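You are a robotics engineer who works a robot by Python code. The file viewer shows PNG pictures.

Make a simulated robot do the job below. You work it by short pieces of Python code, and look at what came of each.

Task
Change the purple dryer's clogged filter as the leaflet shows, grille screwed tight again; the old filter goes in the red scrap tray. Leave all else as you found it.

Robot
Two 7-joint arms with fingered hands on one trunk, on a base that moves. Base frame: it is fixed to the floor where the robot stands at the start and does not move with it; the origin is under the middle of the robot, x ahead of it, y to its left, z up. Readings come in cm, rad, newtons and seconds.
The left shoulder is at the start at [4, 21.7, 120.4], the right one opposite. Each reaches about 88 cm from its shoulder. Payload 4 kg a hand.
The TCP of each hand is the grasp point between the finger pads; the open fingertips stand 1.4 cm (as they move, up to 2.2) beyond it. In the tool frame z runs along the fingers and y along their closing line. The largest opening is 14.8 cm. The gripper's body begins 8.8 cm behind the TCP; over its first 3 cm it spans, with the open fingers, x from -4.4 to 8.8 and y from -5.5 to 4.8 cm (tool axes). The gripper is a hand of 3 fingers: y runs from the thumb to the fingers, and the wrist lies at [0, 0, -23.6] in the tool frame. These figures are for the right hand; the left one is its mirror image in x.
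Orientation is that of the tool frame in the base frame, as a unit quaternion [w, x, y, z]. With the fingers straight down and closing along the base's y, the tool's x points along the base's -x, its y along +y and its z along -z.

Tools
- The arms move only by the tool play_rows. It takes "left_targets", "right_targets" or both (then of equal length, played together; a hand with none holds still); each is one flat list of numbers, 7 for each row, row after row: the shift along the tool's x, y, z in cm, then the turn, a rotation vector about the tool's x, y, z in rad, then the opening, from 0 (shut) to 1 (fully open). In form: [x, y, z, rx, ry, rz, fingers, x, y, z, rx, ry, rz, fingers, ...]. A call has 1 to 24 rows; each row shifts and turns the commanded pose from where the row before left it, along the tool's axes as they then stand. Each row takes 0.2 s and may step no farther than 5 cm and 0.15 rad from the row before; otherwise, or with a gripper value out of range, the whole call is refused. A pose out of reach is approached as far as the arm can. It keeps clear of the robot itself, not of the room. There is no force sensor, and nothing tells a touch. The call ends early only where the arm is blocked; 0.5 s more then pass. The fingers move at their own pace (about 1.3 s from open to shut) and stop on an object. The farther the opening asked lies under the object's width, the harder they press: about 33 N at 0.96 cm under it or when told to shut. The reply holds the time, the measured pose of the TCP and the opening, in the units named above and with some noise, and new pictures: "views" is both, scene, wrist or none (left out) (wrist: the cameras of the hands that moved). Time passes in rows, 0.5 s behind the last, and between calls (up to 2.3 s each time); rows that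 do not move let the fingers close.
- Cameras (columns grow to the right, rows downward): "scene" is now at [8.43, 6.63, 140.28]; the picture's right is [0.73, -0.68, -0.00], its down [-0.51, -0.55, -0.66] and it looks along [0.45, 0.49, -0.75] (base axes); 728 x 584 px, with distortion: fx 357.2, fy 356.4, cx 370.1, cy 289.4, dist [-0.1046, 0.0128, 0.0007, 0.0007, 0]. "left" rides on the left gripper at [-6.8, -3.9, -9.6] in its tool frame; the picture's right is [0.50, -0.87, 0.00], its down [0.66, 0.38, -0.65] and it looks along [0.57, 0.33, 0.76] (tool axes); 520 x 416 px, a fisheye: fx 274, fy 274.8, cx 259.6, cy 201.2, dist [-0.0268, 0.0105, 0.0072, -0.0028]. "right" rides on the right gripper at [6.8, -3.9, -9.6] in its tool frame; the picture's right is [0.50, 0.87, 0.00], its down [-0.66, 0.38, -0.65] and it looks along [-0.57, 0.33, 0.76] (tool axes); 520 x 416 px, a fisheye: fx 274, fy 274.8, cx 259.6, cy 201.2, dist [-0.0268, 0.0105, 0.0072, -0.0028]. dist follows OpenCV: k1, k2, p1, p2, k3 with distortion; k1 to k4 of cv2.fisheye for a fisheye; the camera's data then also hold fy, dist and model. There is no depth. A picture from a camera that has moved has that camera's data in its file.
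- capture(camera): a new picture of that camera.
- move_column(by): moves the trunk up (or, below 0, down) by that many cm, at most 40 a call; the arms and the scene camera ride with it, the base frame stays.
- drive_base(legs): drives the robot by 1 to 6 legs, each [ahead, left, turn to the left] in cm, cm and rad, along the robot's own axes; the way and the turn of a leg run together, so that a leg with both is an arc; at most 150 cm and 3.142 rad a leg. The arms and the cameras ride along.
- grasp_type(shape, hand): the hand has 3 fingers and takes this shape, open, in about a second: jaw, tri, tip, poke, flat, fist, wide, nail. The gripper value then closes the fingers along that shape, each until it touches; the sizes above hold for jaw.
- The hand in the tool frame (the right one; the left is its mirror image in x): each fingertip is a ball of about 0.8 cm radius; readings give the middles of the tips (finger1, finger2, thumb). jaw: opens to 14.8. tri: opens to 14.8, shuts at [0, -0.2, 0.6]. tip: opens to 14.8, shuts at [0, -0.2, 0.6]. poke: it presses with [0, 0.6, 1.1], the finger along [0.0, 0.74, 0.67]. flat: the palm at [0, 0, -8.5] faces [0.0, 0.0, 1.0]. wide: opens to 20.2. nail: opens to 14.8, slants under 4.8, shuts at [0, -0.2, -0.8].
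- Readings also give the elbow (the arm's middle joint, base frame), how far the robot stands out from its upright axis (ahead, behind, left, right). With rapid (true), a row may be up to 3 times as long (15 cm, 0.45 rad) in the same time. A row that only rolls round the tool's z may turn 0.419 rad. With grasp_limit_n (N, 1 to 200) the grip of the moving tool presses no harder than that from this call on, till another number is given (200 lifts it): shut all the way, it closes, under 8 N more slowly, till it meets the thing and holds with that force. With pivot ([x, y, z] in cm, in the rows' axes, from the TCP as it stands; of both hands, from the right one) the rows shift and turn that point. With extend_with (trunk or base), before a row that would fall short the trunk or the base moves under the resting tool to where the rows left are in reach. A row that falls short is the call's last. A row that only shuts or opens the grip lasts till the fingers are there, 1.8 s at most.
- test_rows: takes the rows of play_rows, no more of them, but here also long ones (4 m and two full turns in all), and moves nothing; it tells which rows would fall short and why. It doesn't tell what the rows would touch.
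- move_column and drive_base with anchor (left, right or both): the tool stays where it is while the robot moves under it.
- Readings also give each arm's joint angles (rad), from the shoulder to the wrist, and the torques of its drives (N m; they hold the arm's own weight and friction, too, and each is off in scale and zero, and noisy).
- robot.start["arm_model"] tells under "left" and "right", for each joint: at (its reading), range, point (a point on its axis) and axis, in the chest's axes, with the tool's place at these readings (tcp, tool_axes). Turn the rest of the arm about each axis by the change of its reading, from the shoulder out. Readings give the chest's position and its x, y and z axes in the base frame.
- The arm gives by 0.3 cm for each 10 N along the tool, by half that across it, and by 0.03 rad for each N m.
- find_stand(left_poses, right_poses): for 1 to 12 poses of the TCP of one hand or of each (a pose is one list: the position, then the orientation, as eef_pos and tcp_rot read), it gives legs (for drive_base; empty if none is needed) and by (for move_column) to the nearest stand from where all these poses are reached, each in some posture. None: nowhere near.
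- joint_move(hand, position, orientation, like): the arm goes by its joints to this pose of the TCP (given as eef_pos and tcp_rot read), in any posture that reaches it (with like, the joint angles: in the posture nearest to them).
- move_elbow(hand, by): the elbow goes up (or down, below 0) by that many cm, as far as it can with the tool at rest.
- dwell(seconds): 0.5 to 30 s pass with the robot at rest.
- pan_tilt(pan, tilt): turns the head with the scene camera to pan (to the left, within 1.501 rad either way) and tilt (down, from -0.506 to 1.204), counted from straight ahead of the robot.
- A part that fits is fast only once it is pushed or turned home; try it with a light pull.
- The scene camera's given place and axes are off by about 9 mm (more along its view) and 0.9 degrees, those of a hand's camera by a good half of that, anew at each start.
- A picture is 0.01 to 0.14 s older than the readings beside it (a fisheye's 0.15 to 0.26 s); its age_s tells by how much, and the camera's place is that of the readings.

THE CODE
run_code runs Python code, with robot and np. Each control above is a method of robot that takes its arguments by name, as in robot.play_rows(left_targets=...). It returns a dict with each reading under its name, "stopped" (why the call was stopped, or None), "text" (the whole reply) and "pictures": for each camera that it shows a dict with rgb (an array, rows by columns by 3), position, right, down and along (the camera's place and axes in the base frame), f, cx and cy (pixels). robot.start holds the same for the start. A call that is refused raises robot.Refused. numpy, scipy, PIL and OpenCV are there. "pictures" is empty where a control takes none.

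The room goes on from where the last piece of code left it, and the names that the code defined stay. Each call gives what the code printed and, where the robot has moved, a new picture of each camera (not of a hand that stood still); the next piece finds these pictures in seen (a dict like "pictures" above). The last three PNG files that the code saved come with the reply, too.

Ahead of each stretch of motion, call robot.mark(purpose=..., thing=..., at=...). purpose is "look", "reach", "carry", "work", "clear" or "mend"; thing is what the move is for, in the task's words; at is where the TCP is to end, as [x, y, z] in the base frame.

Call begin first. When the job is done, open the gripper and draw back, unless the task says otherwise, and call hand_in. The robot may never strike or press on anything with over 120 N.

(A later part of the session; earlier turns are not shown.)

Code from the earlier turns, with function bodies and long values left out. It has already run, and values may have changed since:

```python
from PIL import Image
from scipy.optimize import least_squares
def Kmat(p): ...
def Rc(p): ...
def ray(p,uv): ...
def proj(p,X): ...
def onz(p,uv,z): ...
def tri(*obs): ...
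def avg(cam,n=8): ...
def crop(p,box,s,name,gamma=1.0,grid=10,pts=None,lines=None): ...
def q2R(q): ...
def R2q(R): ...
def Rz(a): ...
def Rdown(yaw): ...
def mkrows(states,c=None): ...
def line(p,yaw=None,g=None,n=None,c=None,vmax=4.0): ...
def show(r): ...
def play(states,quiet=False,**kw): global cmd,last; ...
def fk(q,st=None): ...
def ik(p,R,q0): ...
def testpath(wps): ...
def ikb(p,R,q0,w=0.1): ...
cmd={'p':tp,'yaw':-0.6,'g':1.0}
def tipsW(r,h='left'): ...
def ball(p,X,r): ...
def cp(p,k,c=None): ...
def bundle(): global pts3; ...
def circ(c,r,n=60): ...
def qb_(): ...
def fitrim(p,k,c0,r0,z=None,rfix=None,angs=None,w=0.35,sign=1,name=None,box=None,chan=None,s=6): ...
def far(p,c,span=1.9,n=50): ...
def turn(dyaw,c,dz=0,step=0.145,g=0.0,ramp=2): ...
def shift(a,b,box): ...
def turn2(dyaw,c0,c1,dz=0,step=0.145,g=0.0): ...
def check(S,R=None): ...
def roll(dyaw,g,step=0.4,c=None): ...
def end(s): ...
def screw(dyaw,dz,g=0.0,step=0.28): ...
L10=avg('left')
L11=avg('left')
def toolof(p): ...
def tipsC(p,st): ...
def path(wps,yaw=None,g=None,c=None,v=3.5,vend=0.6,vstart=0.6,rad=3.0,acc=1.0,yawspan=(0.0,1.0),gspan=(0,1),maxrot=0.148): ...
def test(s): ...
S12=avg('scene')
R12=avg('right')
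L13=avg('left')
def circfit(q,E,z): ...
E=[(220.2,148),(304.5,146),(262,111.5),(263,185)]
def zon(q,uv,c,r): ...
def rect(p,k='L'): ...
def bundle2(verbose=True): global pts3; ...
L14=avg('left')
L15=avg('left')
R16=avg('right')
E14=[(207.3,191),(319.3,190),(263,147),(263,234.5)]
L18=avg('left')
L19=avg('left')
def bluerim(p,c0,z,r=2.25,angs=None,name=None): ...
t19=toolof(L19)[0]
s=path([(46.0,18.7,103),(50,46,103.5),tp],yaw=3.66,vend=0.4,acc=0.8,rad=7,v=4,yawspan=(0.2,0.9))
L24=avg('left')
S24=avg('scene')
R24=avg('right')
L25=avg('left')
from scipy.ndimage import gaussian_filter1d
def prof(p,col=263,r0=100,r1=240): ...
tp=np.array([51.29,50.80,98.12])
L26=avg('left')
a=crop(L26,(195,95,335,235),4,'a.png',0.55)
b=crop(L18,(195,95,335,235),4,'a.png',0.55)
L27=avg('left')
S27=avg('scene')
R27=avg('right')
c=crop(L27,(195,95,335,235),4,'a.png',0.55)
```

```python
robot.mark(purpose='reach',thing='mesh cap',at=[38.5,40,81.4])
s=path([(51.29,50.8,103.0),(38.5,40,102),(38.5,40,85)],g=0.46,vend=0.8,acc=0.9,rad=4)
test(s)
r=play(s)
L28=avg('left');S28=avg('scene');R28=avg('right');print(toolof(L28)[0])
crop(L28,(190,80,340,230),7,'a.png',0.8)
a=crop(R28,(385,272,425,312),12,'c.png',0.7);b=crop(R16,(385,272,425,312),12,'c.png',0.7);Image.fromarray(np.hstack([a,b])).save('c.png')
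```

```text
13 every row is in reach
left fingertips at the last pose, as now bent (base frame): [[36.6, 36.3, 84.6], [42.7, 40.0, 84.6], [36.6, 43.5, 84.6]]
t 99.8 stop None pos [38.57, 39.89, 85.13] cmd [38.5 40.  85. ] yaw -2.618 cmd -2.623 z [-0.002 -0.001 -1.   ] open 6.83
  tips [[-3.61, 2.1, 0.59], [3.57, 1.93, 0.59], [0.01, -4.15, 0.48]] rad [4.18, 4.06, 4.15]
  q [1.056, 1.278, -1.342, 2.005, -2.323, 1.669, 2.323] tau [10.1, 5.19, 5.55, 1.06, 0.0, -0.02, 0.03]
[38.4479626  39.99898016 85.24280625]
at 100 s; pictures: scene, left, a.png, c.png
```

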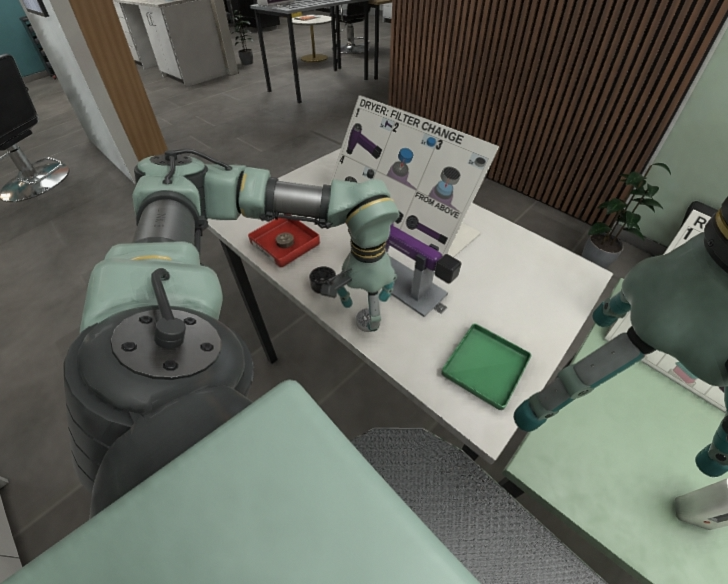

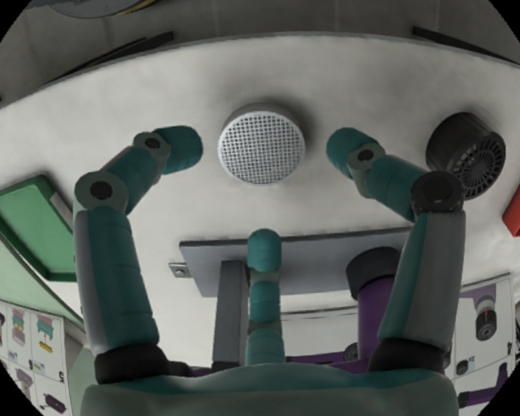

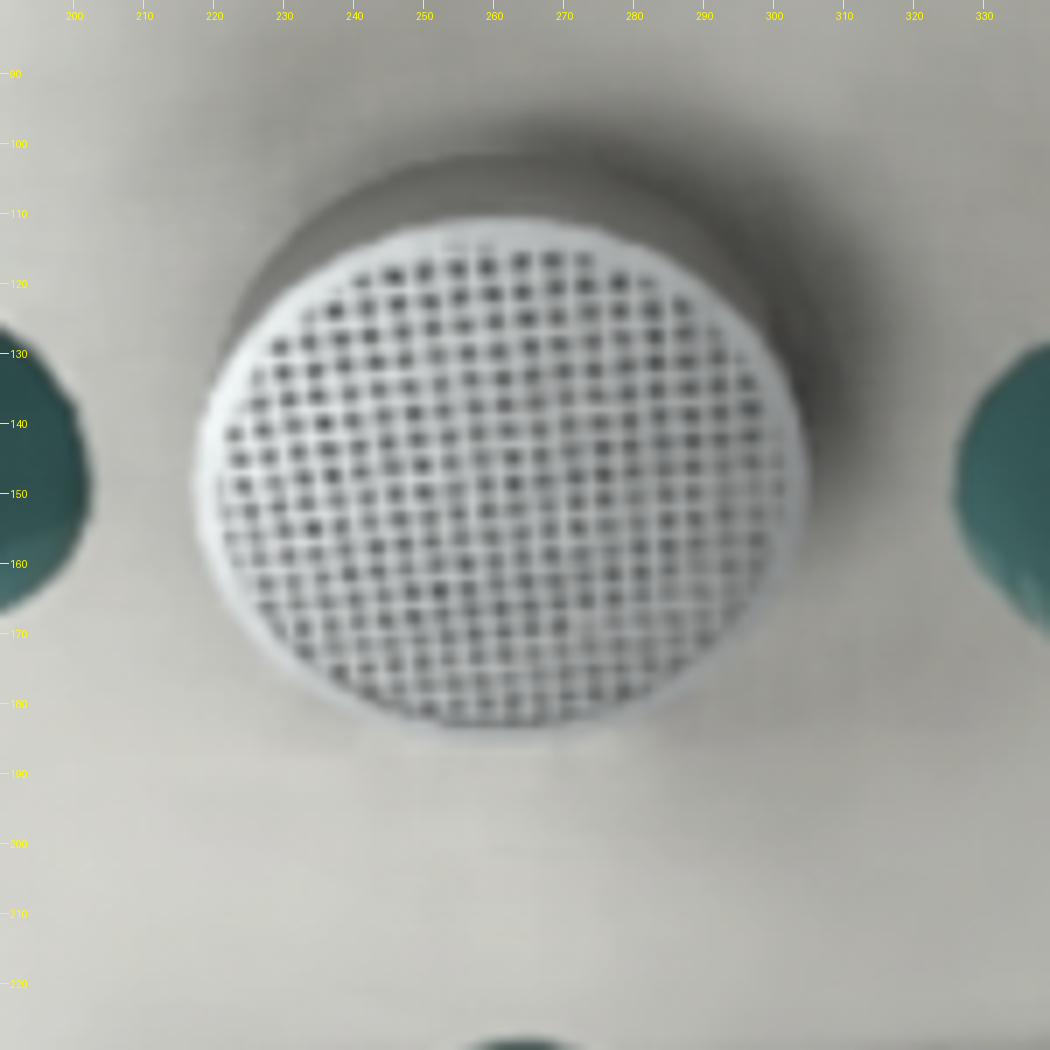

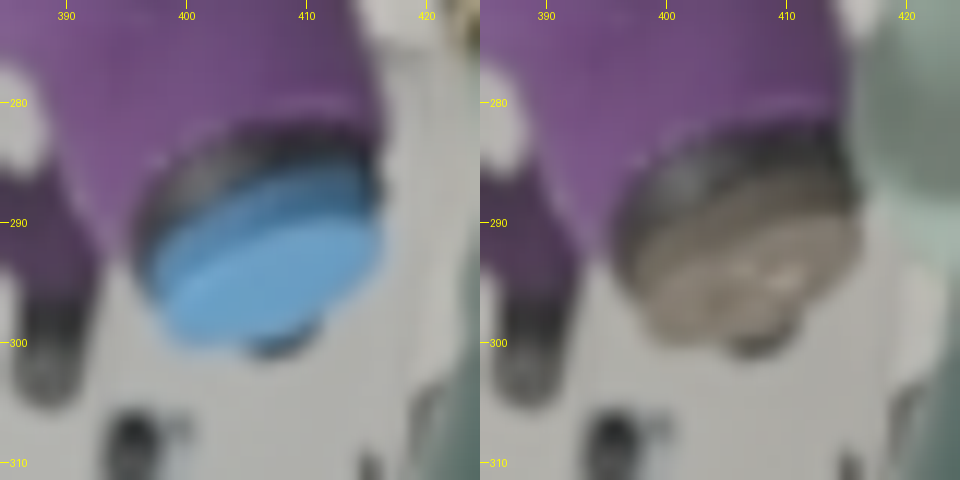

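```python
E28=[(217.2,149),(305.3,147),(261.5,110.3),(261.5,186)]
t28=toolof(L28)[0]
for z in (81.4,81.6,81.8): x=circfit(cp(L28,'L'),E28,z);print(z,x,(x[:2]-t28[:2]).round(2))
tp=np.array([38.52,39.9,81.27])
s=line(tp,None,0.43,n=5)
r=play(s+[(tp,cmd['yaw'],0.0),(tp,cmd['yaw'],0.0)],grasp_limit_n=10)
L29=avg('left');print(toolof(L29)[0])
crop(L29,(150,90,380,290),4.5,'a.png',0.8)
```

```text
81.4 [38.425 39.848  2.53 ] [-0.02 -0.15]
81.6 [38.307 39.847  2.492] [-0.14 -0.15]
81.8 [38.189 39.846  2.455] [-0.26 -0.15]
t 102.4 stop None pos [38.63, 39.96, 81.46] cmd [38.52 39.9  81.27] yaw -2.618 cmd -2.623 z [-0.002 -0.001 -1.   ] open 4.79
  tips [[-2.67, 1.46, 0.53], [2.66, 1.64, 0.47], [0.03, -3.01, 0.44]] rad [3.04, 3.12, 3.01]
  q [1.042, 1.25, -1.422, 1.957, -2.325, 1.557, 2.37] tau [11.08, 4.47, 5.46, 0.87, 0.05, 0.17, -0.01]
[38.49431267 39.97945247 81.39882658]
at 102 s; pictures: scene, left, a.png
```

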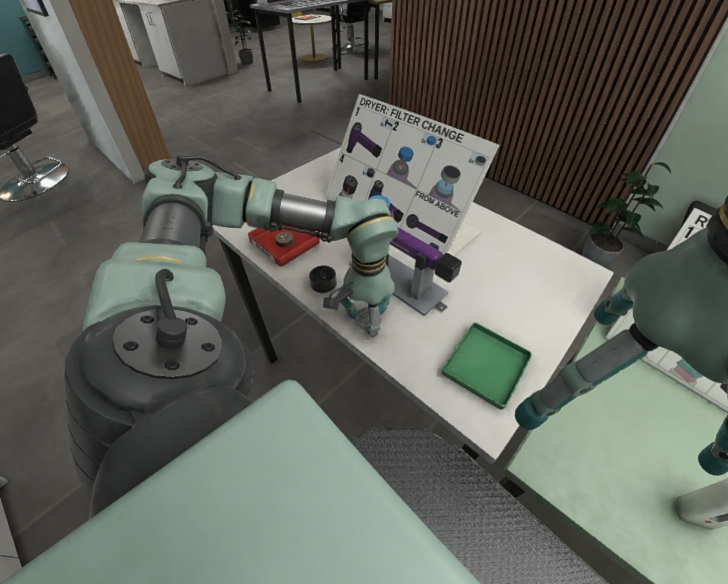

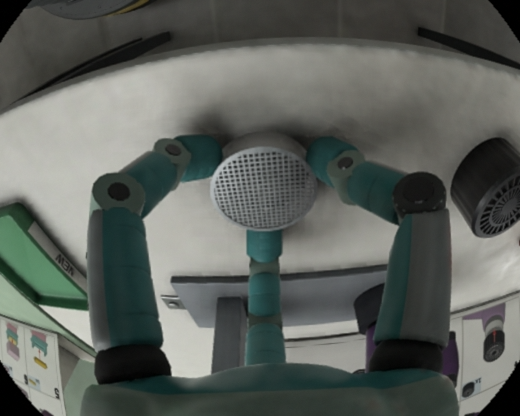

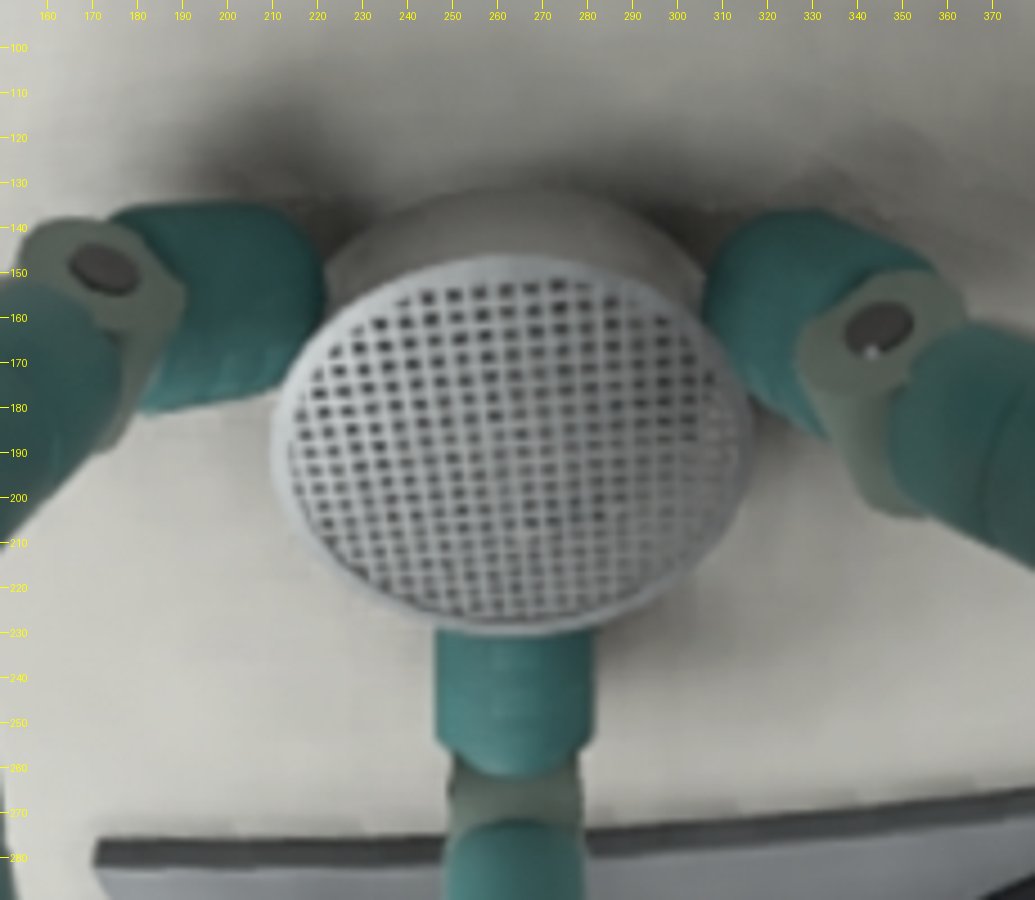

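```python
robot.mark(purpose='carry',thing='mesh cap',at=[51.35,50.8,98.4])
tp=np.array([51.35,50.8,100.6])
s=path([(38.5,40,103),(50.5,50.1,103),tp],vend=0.35,acc=0.7,rad=5)
for x in s: print(x[0].round(1),end=' ')
r=play(s)
L30=avg('left');S30=avg('scene');R30=avg('right');print(toolof(L30)[0])
crop(L30,(185,85,345,245),6.5,'a.png',0.7)
crop(S30,(345,170,415,240),12,'b.png',0.7)
crop(R30,(375,265,435,325),12,'c.png',0.7)
```

```text
[38.5 39.9 82.2] [38.5 39.9 83.7] [38.5 39.9 86. ] [38.5 39.9 88.9] [38.5 40.  92.2] [38.5 40.  95.6] [38.6 40.  99. ] [ 39.6  41.  102. ] [ 42.1  43.  103. ] [ 44.7  45.2 103. ] [ 47.2  47.3 103. ] [ 49.2  49.  102.8] [ 50.6  50.2 102.3] [ 51.1  50.6 101.2] [ 51.4  50.8 100.6] t 105.9 stop None pos [51.58, 50.73, 100.69] cmd [ 51.35  50.8  100.6 ] yaw -2.618 cmd -2.623 z [-0.002 -0.001 -1.   ] open 4.7
  tips [[-2.79, 1.48, 0.64], [2.68, 1.53, 0.58], [0.01, -2.95, 0.51]] rad [3.16, 3.09, 2.95]
  q [1.571, 1.093, -1.424, 1.283, -2.34, 2.115, 1.555] tau [15.31, -0.51, 5.94, -0.13, 0.06, -0.05, 0.02]
[ 51.44182315  50.77797753 100.81765541]
at 106 s; pictures: scene, left, a.png, b.png, c.png
```

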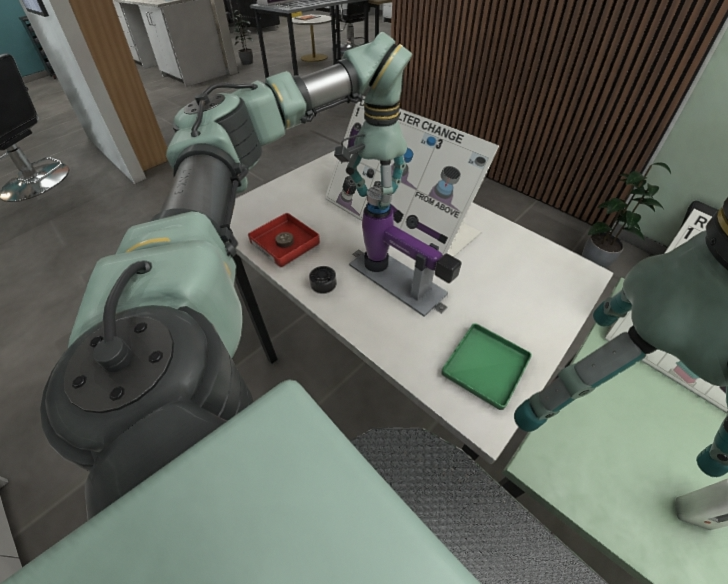

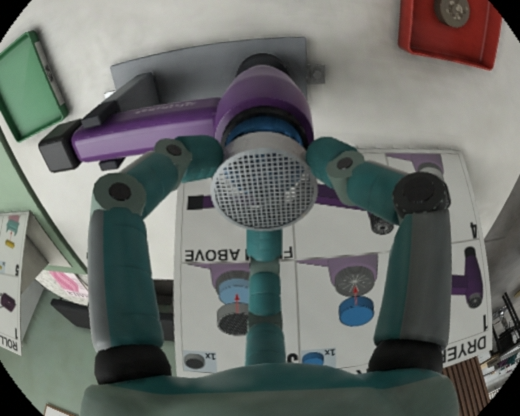

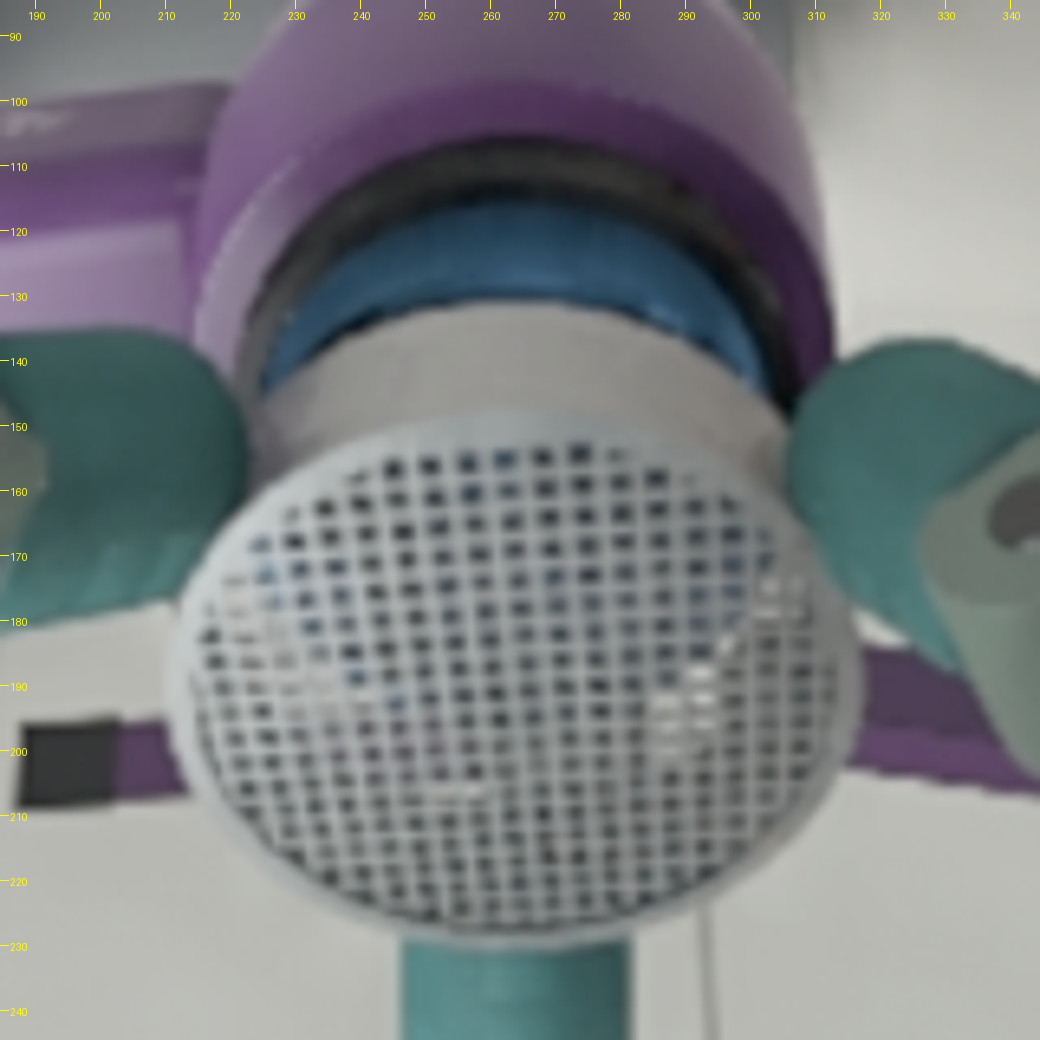

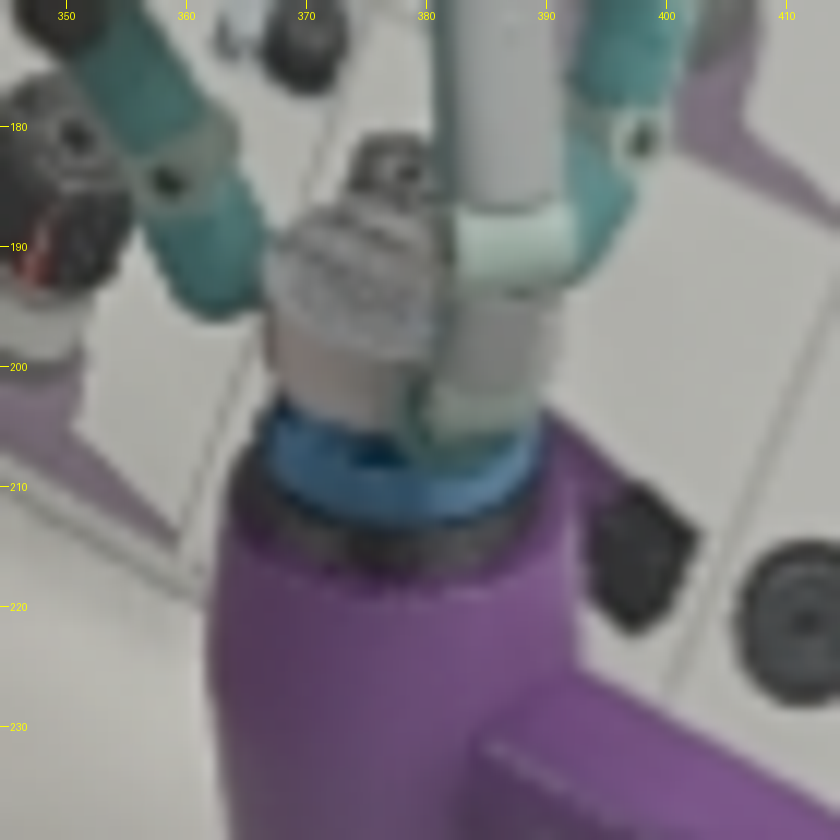

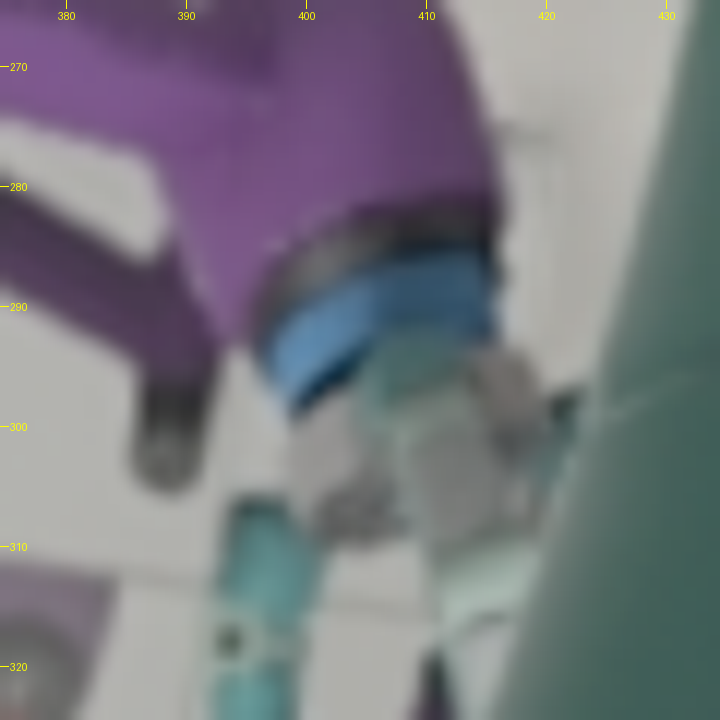

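```python
from scipy.optimize import brentq
def capc(p,E_,R=2.528):
    q=cp(p,'L');z=brentq(lambda z:circfit(q,E_,z)[2]-R,p['position'][2]-12,p['position'][2]-7);return np.r_[circfit(q,E_,z)[:2],round(z,2)]
def neck(p,zt=None):
    c=np.array([51.45,50.85,96.0]);a0=np.arctan2(*(p['position'][:2]-c[:2])[::-1])
    q=dict(p)
    if zt is not None: q['position']=p['position']+[0,0,zt-toolof(p)[0][2]]
    x,e=fitrim(q,'L',c,2.55,angs=a0+np.linspace(-0.75,0.75,30),w=0.3,sign=1,chan=[.5,-1,.5],rfix=None)
    qq=cp(q,'L');im=p['rgb'].astype(np.float32)@np.array([.5,-1,.5],np.float32)
    from scipy.ndimage import map_coordinates
    P_=[]
    for a in a0+np.linspace(-0.75,0.75,30):
        u=np.array([np.cos(a),np.sin(a),0]);rr=np.linspace(2.2,2.9,71);uv=proj(qq,c+np.outer(rr,u));v=map_coordinates(im,[uv[:,1],uv[:,0]],order=3)
        P_.append(c[:2]+rr[np.argmax(gaussian_filter1d(v,3,order=1))]*u[:2])
    P_=np.array(P_);return least_squares(lambda x:np.linalg.norm(P_-x,axis=1)-2.55,c[:2],loss='soft_l1',f_scale=0.03).x.round(2)
E30=[(210,189),(317.8,188),(264,147.3),(264,231)]
E15=[(205.5,192),(318,191),(262,149.5),(262,235.5)]
for nm,p,E_ in (('L13',L13,E),('L14',L14,E14),('L15',L15,E15),('L30',L30,E30)):
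    c=capc(p,E_);n_=neck(p);print(nm,'cap',c,'neck',n_,'diff',(c[:2]-n_).round(2),'tool',toolof(p)[0].round(2),'bottom z',zon(cp(p,'L'),{'L13':(262,102.3),'L14':(263,130.3),'L15':(262,132),'L30':(264,130.7)}[nm],c[:2],2.528))
E27=[(215.5,191),(312,190),(263.5,155.3),(263.5,228)]
print('filter',capc(L27,E27,2.24),neck(L27))
```

```text
Traceback (most recent call last):
  File "code52", line 20, in <module>
    c=capc(p,E_);n_=neck(p);print(nm,'cap',c,'neck',n_,'diff',(c[:2]-n_).round(2),'tool',toolof(p)[0].round(2),'bottom z',zon(cp(p,'L'),{'L13':(262,102.3),'L14':(263,130.3),'L15':(262,132),'L30':(264,130.7)}[nm],c[:2],2.528))
  File "code52", line 4, in capc
    q=cp(p,'L');z=brentq(lambda z:circfit(q,E_,z)[2]-R,p['position'][2]-12,p['position'][2]-7);return np.r_[circfit(q,E_,z)[:2],round(z,2)]
                  ~~~~~~^^^^^^^^^^^^^^^^^^^^^^^^^^^^^^^^^^^^^^^^^^^^^^^^^^^^^^^^^^^^^^^^^^^^^^
ValueError: f(a) and f(b) must have different signs
at 106 s; pictures: none, as the robot has not moved
```

```python
def capc(p,E_,R=2.528):
    q=cp(p,'L');z=brentq(lambda z:circfit(q,E_,z)[2]-R,p['position'][2]-18,p['position'][2]-7);return np.r_[circfit(q,E_,z)[:2],round(z,2)]
for nm,p,E_ in (('L13',L13,E),('L14',L14,E14),('L15',L15,E15),('L30',L30,E30)):
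    c=capc(p,E_);n_=neck(p);print(nm,'cap',c,'neck',n_,'diff',(c[:2]-n_).round(2),'tool',toolof(p)[0].round(2),'bottom z',zon(cp(p,'L'),{'L13':(262,102.3),'L14':(263,130.3),'L15':(262,132),'L30':(264,130.7)}[nm],c[:2],2.528))
E27=[(215.5,191),(312,190),(263.5,155.3),(263.5,228)]
print('filter',capc(L27,E27,2.24),neck(L27))
```

```text
L13 cap [51.596 50.859 98.93 ] neck [51.68 50.87] diff [-0.08 -0.01] tool [ 51.34  50.95 103.29] bottom z 97.4
L14 cap [51.373 50.84  98.8  ] neck [51.45 50.95] diff [-0.08 -0.11] tool [51.5  50.92 98.5 ] bottom z 97.29
L15 cap [ 51.494  50.719 102.06 ] neck [51.62 50.83] diff [-0.13 -0.11] tool [ 51.54  50.87 101.75] bottom z 100.54
L30 cap [ 51.582  50.732 100.64 ] neck [51.52 50.78] diff [ 0.06 -0.05] tool [ 51.44  50.78 100.82] bottom z 99.11
filter [51.455 50.799 98.19 ] [51.38 50.85]
at 106 s; pictures: none, as the robot has not moved
```

```python
tp=np.array([51.28,50.8,98.72])
s=line((51.28,50.8,100.0),n=2);s+=line(tp,n=5,c=end(s))
r=play(s)
L31=avg('left');R31=avg('right');print(toolof(L31)[0])
a=crop(L31,(195,95,335,245),5,'a.png',0.7);b=crop(L14,(195,95,335,245),5,'a.png',0.7)
Image.fromarray(np.hstack([a,b])).save('a.png')
a=crop(R31,(385,272,425,312),12,'c.png',0.7);b=crop(R12,(385,272,425,312),12,'c.png',0.7);Image.fromarray(np.hstack([a,b])).save('c.png')
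```

```text
t 107.8 stop None pos [51.49, 50.88, 98.81] cmd [51.28 50.8  98.72] yaw -2.618 cmd -2.623 z [-0.001  0.002 -1.   ] open 4.74
  tips [[-2.79, 1.48, 0.64], [2.68, 1.53, 0.58], [-0.02, -3.08, 0.52]] rad [3.16, 3.09, 3.08]
  q [1.52, 1.098, -1.407, 1.292, -2.327, 2.065, 1.585] tau [14.86, -0.1, 5.27, -0.19, 0.11, -0.06, -0.1]
[51.34682402 50.96698876 98.99000376]
at 108 s; pictures: scene, left, a.png, c.png
```

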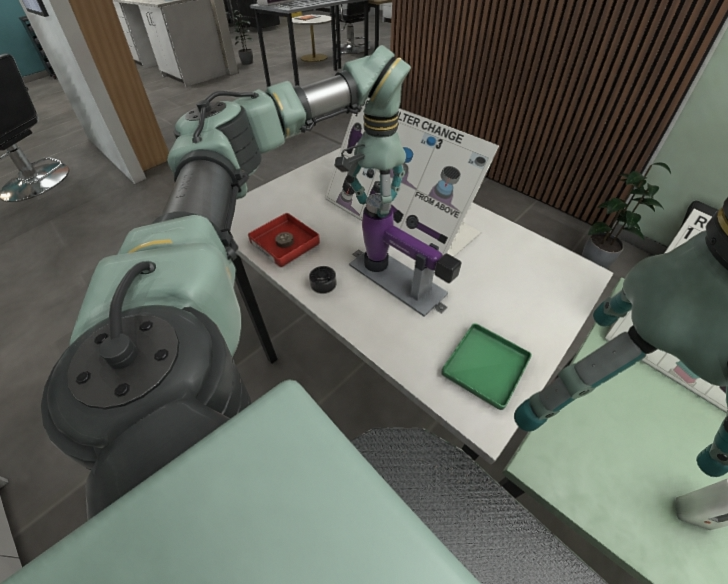

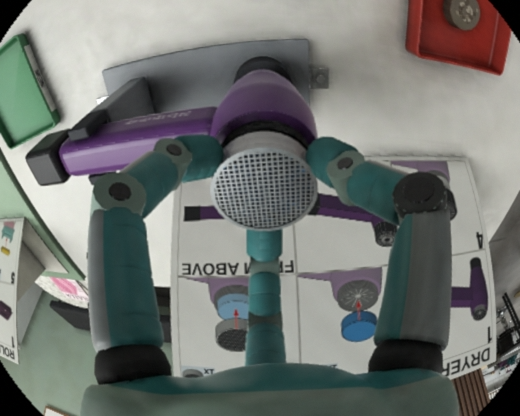

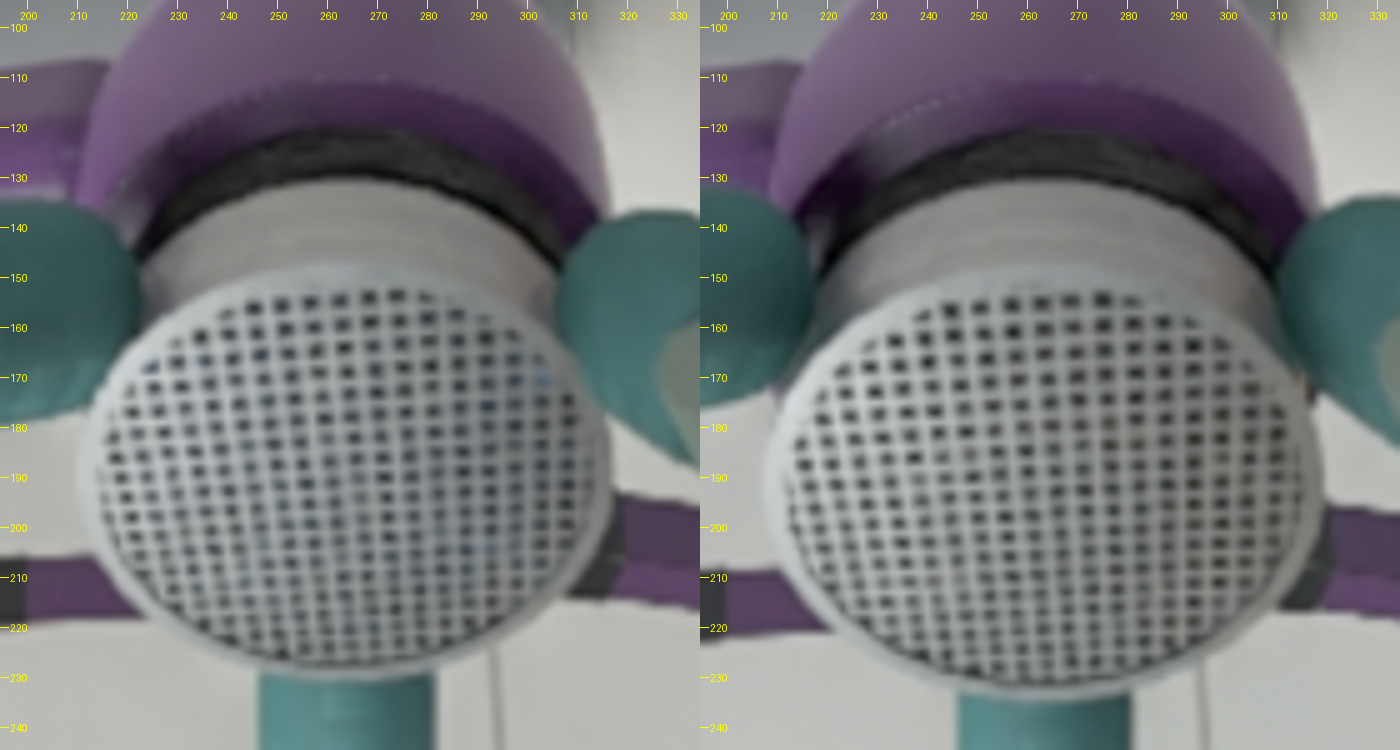

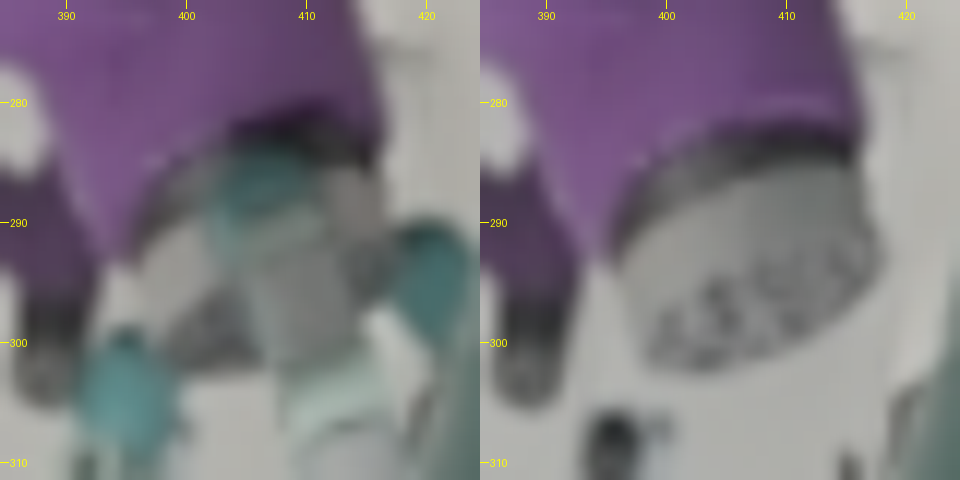

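```python
tp=cmd['p']-[0,0,0.2]
r=play([(tp,cmd['yaw'],0.0),(tp,cmd['yaw'],0.0)])
robot.mark(purpose='clear',thing='mesh cap',at=[51.3,50.8,103])
r=play([(tp,cmd['yaw'],0.48)],quiet=True)
L32=avg('left')
robot.mark(purpose='reach',thing="dryer's grille",at=[38,55,82.2])
s=path([(51.28,50.8,103.0),(38.0,55,102),(38.0,55,86.5)],g=0.52,vend=0.8,acc=0.9,rad=4)
r=play(s)
L33=avg('left');S33=avg('scene');R33=avg('right');print(toolof(L33)[0]);check(S33,R33)
c0=np.array([38,55,83.1]);x,e=fitrim(L33,'L',c0,2.9,angs=far(L33,c0,1.6),w=0.5,rfix=2.9,name='a.png');print(x,e,x-toolof(L33)[0])
a=crop(S33,(358,185,398,225),12,'c.png',0.7);b=crop(S12,(358,185,398,225),12,'c.png',0.7);Image.fromarray(np.hstack([a,b])).save('b.png')
a=crop(R33,(385,272,425,312),12,'c.png',0.7);b=crop(R12,(385,272,425,312),12,'c.png',0.7);Image.fromarray(np.hstack([a,b])).save('c.png')
```

```text
t 108.2 stop None pos [51.5, 50.87, 98.76] cmd [51.28 50.8  98.52] yaw -2.618 cmd -2.623 z [ 0.  0. -1.] open 4.75
  tips [[-2.79, 1.48, 0.64], [2.68, 1.53, 0.58], [-0.02, -3.08, 0.52]] rad [3.16, 3.09, 3.08]
  q [1.518, 1.098, -1.405, 1.292, -2.327, 2.063, 1.587] tau [13.38, 0.28, 4.92, 0.31, 0.23, 0.18, 0.03]
t 112.3 stop None pos [38.01, 54.98, 86.67] cmd [38.  55.  86.5] yaw -2.616 cmd -2.623 z [-0.002 -0.001 -1.   ] open 7.63
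  tips [[-3.99, 2.27, 0.59], [3.98, 2.35, 0.64], [0.04, -4.55, 0.62]] rad [4.59, 4.62, 4.55]
  q [1.21, 1.452, -1.485, 1.662, -2.098, 1.55, 1.859] tau [8.26, 4.28, 5.85, 0.02, 0.12, -0.01, -0.02]
[37.99049149 54.99943416 86.75521378]
plate [-0.03  0.81] barrel [0.52 0.27] hend [0.3  1.39] R plate [0.05 0.21] R barrel [-0.21  0.24] R hend [-0.1   0.25] 
[38.096 54.786 82.706] 0.009 [ 0.10550851 -0.21343416 -4.04921378]
at 112 s; pictures: scene, left, a.png, b.png, c.png
```

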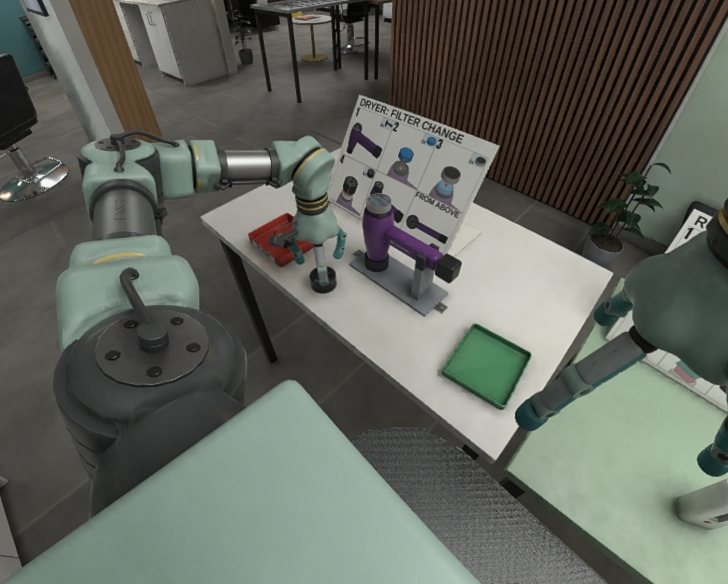

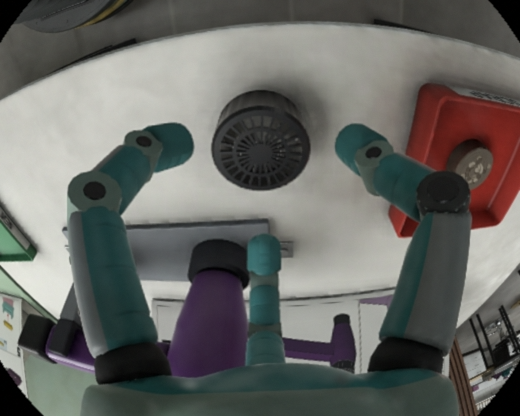

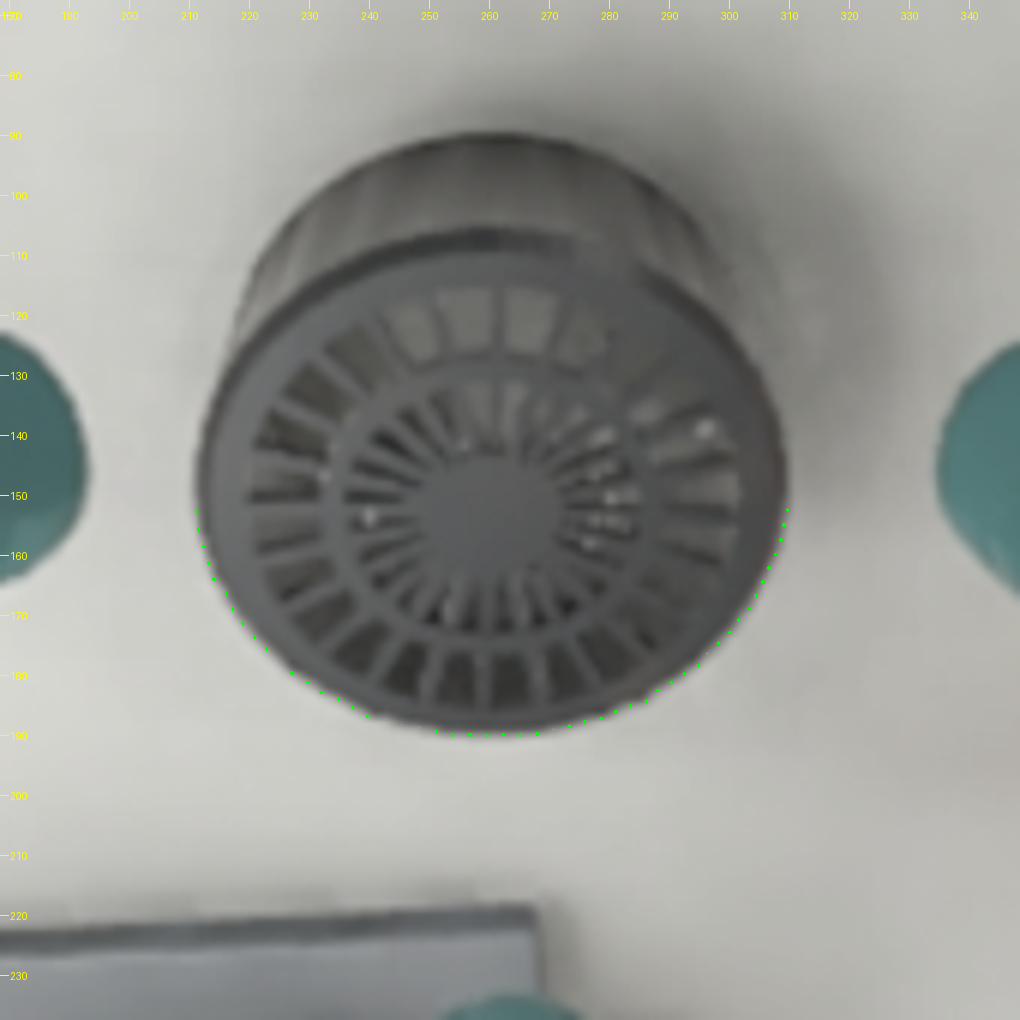

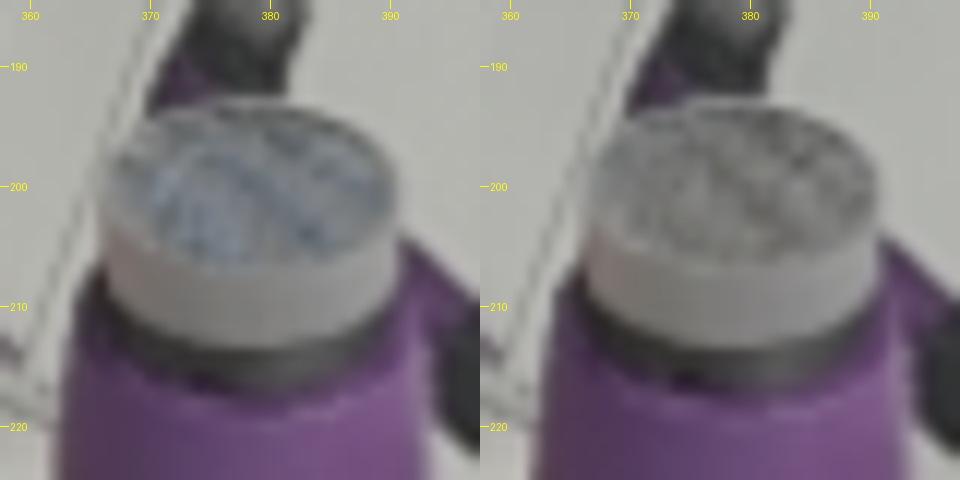

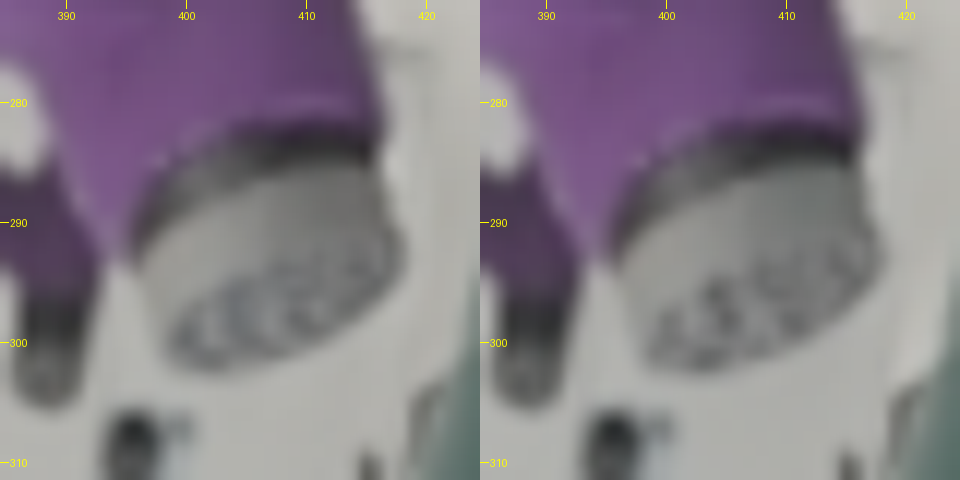

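```python
tp=np.array([38.0,54.84,81.85])
s=line(tp,None,0.48,n=5)
r=play(s+[(tp,cmd['yaw'],0.0),(tp,cmd['yaw'],0.0)],grasp_limit_n=30)
L34=avg('left');print(toolof(L34)[0])
a=crop(L34,(185,100,345,260),4.5,'a.png',0.7);b=crop(L11,(185,100,345,260),4.5,'a.png',0.7)
Image.fromarray(np.hstack([a,b])).save('a.png')
```

```text
t 114.9 stop None pos [37.97, 54.99, 81.86] cmd [38.   54.84 81.85] yaw -2.618 cmd -2.623 z [-0.001  0.002 -1.   ] open 5.42
  tips [[-2.93, 1.68, 0.51], [2.95, 1.66, 0.52], [-0.08, -3.28, 0.55]] rad [3.38, 3.38, 3.28]
  q [1.108, 1.408, -1.506, 1.607, -2.065, 1.396, 1.915] tau [9.28, 5.32, 5.63, -0.12, 0.04, 0.08, -0.05]
[37.91927545 55.01529868 82.1352396 ]
at 115 s; pictures: scene, left, a.png
```

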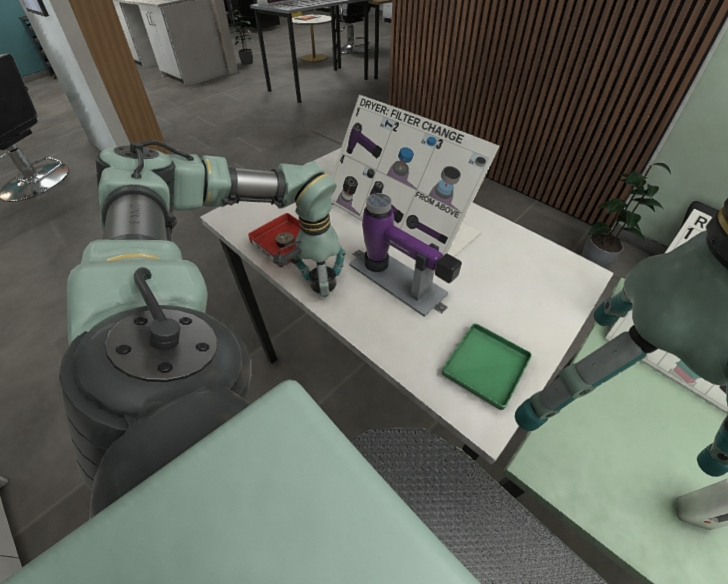

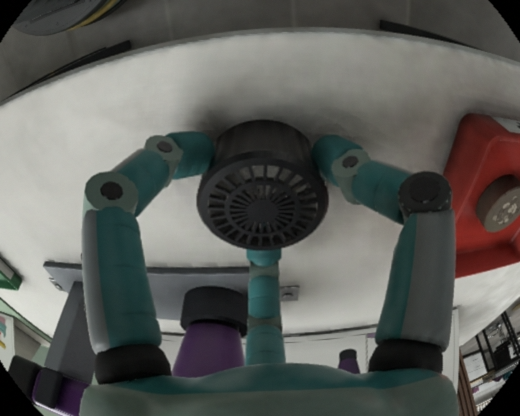

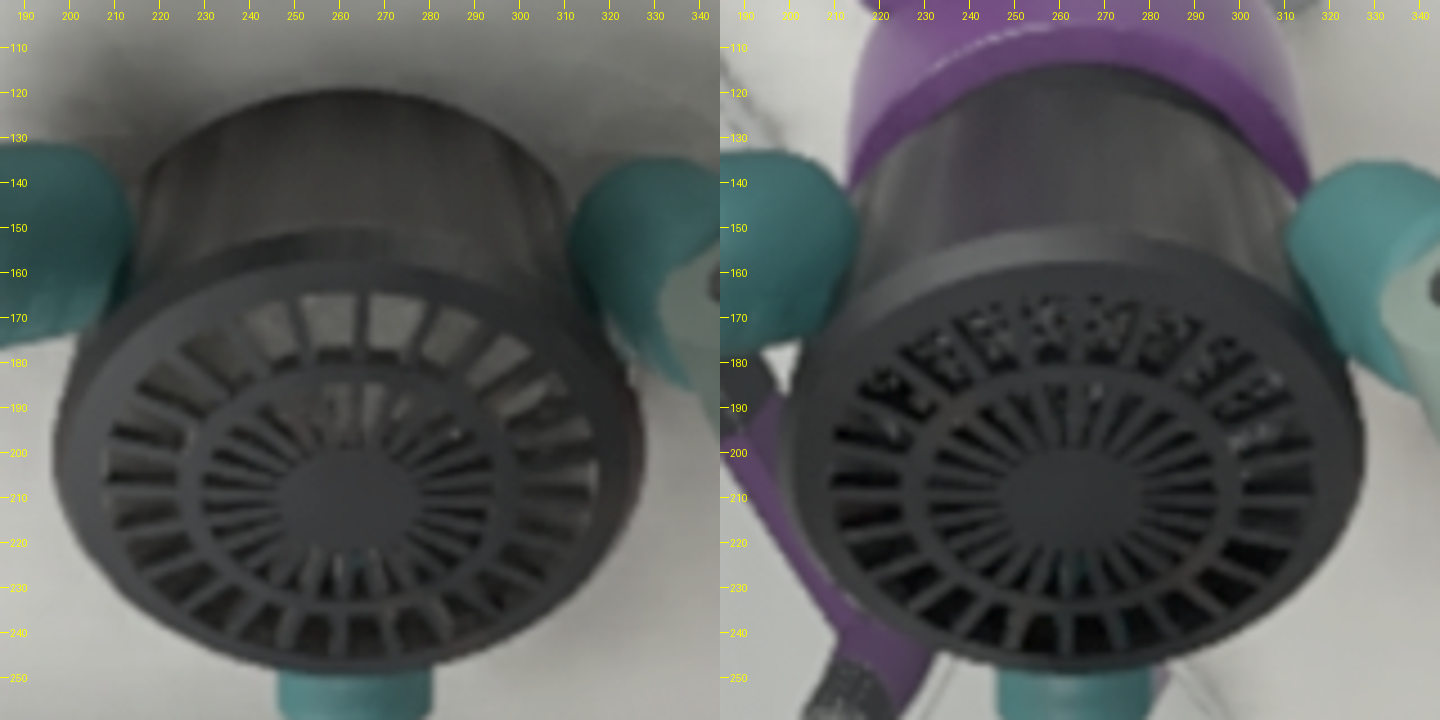

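```python
robot.mark(purpose='carry',thing="dryer's grille",at=[51.33,50.84,99.0])
tp=np.array([51.33,50.84,101.8])
s=path([(38.0,54.84,104.3),(50.6,51.05,104.3),tp],yaw=4.78,yawspan=(0.3,0.95),vend=0.35,acc=0.7,rad=5)
for x in s: print(x[0].round(1),end=' ')
r=play(s)
L35=avg('left');S35=avg('scene');R35=avg('right');t=toolof(L35)[0];print(t)
def grc(p):
    t=toolof(p)[0];c0=t+[0,0,0.7];return fitrim(p,'L',c0,2.9,angs=far(p,c0,1.6),w=0.5,rfix=2.9)[0]
for nm,p in (('L10',L10),('L11',L11),('L35',L35)):
    c=grc(p);n_=neck(p);print(nm,c,n_,(c[:2]-n_).round(2),(c-toolof(p)[0]).round(2))
crop(L35,(185,75,345,260),5.5,'a.png',0.7)
crop(S35,(345,165,415,235),12,'b.png',0.7)
crop(R35,(375,265,435,325),12,'c.png',0.7)
```

```text
[38.  54.8 82.8] [38.  54.8 84.4] [38.  54.8 86.8] [38.  54.8 89.8] [38.  54.8 93.3] [38.  54.8 96.8] [ 38.1  54.8 100.3] [ 39.5  54.4 103.3] [ 42.7  53.4 104.3] [ 45.9  52.4 104.3] [ 48.6  51.6 104.2] [ 50.6  51.1 103.7] [ 51.1  50.9 102.5] [ 51.3  50.8 101.8] t 118.3 stop None pos [51.42, 50.85, 101.99] cmd [ 51.33  50.84 101.8 ] yaw -1.500 cmd -1.503 z [ 0.004  0.002 -1.   ] open 5.43
  tips [[-3.04, 1.78, 0.48], [3.0, 1.87, 0.46], [0.01, -3.25, 0.41]] rad [3.52, 3.54, 3.25]
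  q [1.503, 1.086, -1.267, 1.285, -2.478, 2.241, 2.59] tau [16.18, 0.39, 5.17, 0.25, 0.1, 0.18, -0.05]
[ 51.3404719   50.98417298 102.05243395]
L10 [51.527 51.192 99.839] [51.47 51.01] [0.06 0.18] [0.19 0.27 0.6 ]
L11 [ 51.434  50.996 100.604] [51.31 51.01] [ 0.12 -0.01] [0.18 0.16 0.69]
L35 [ 51.551  51.016 102.935] [51.48 51.09] [ 0.07 -0.07] [0.21 0.03 0.88]
at 118 s; pictures: scene, left, a.png, b.png, c.png
```

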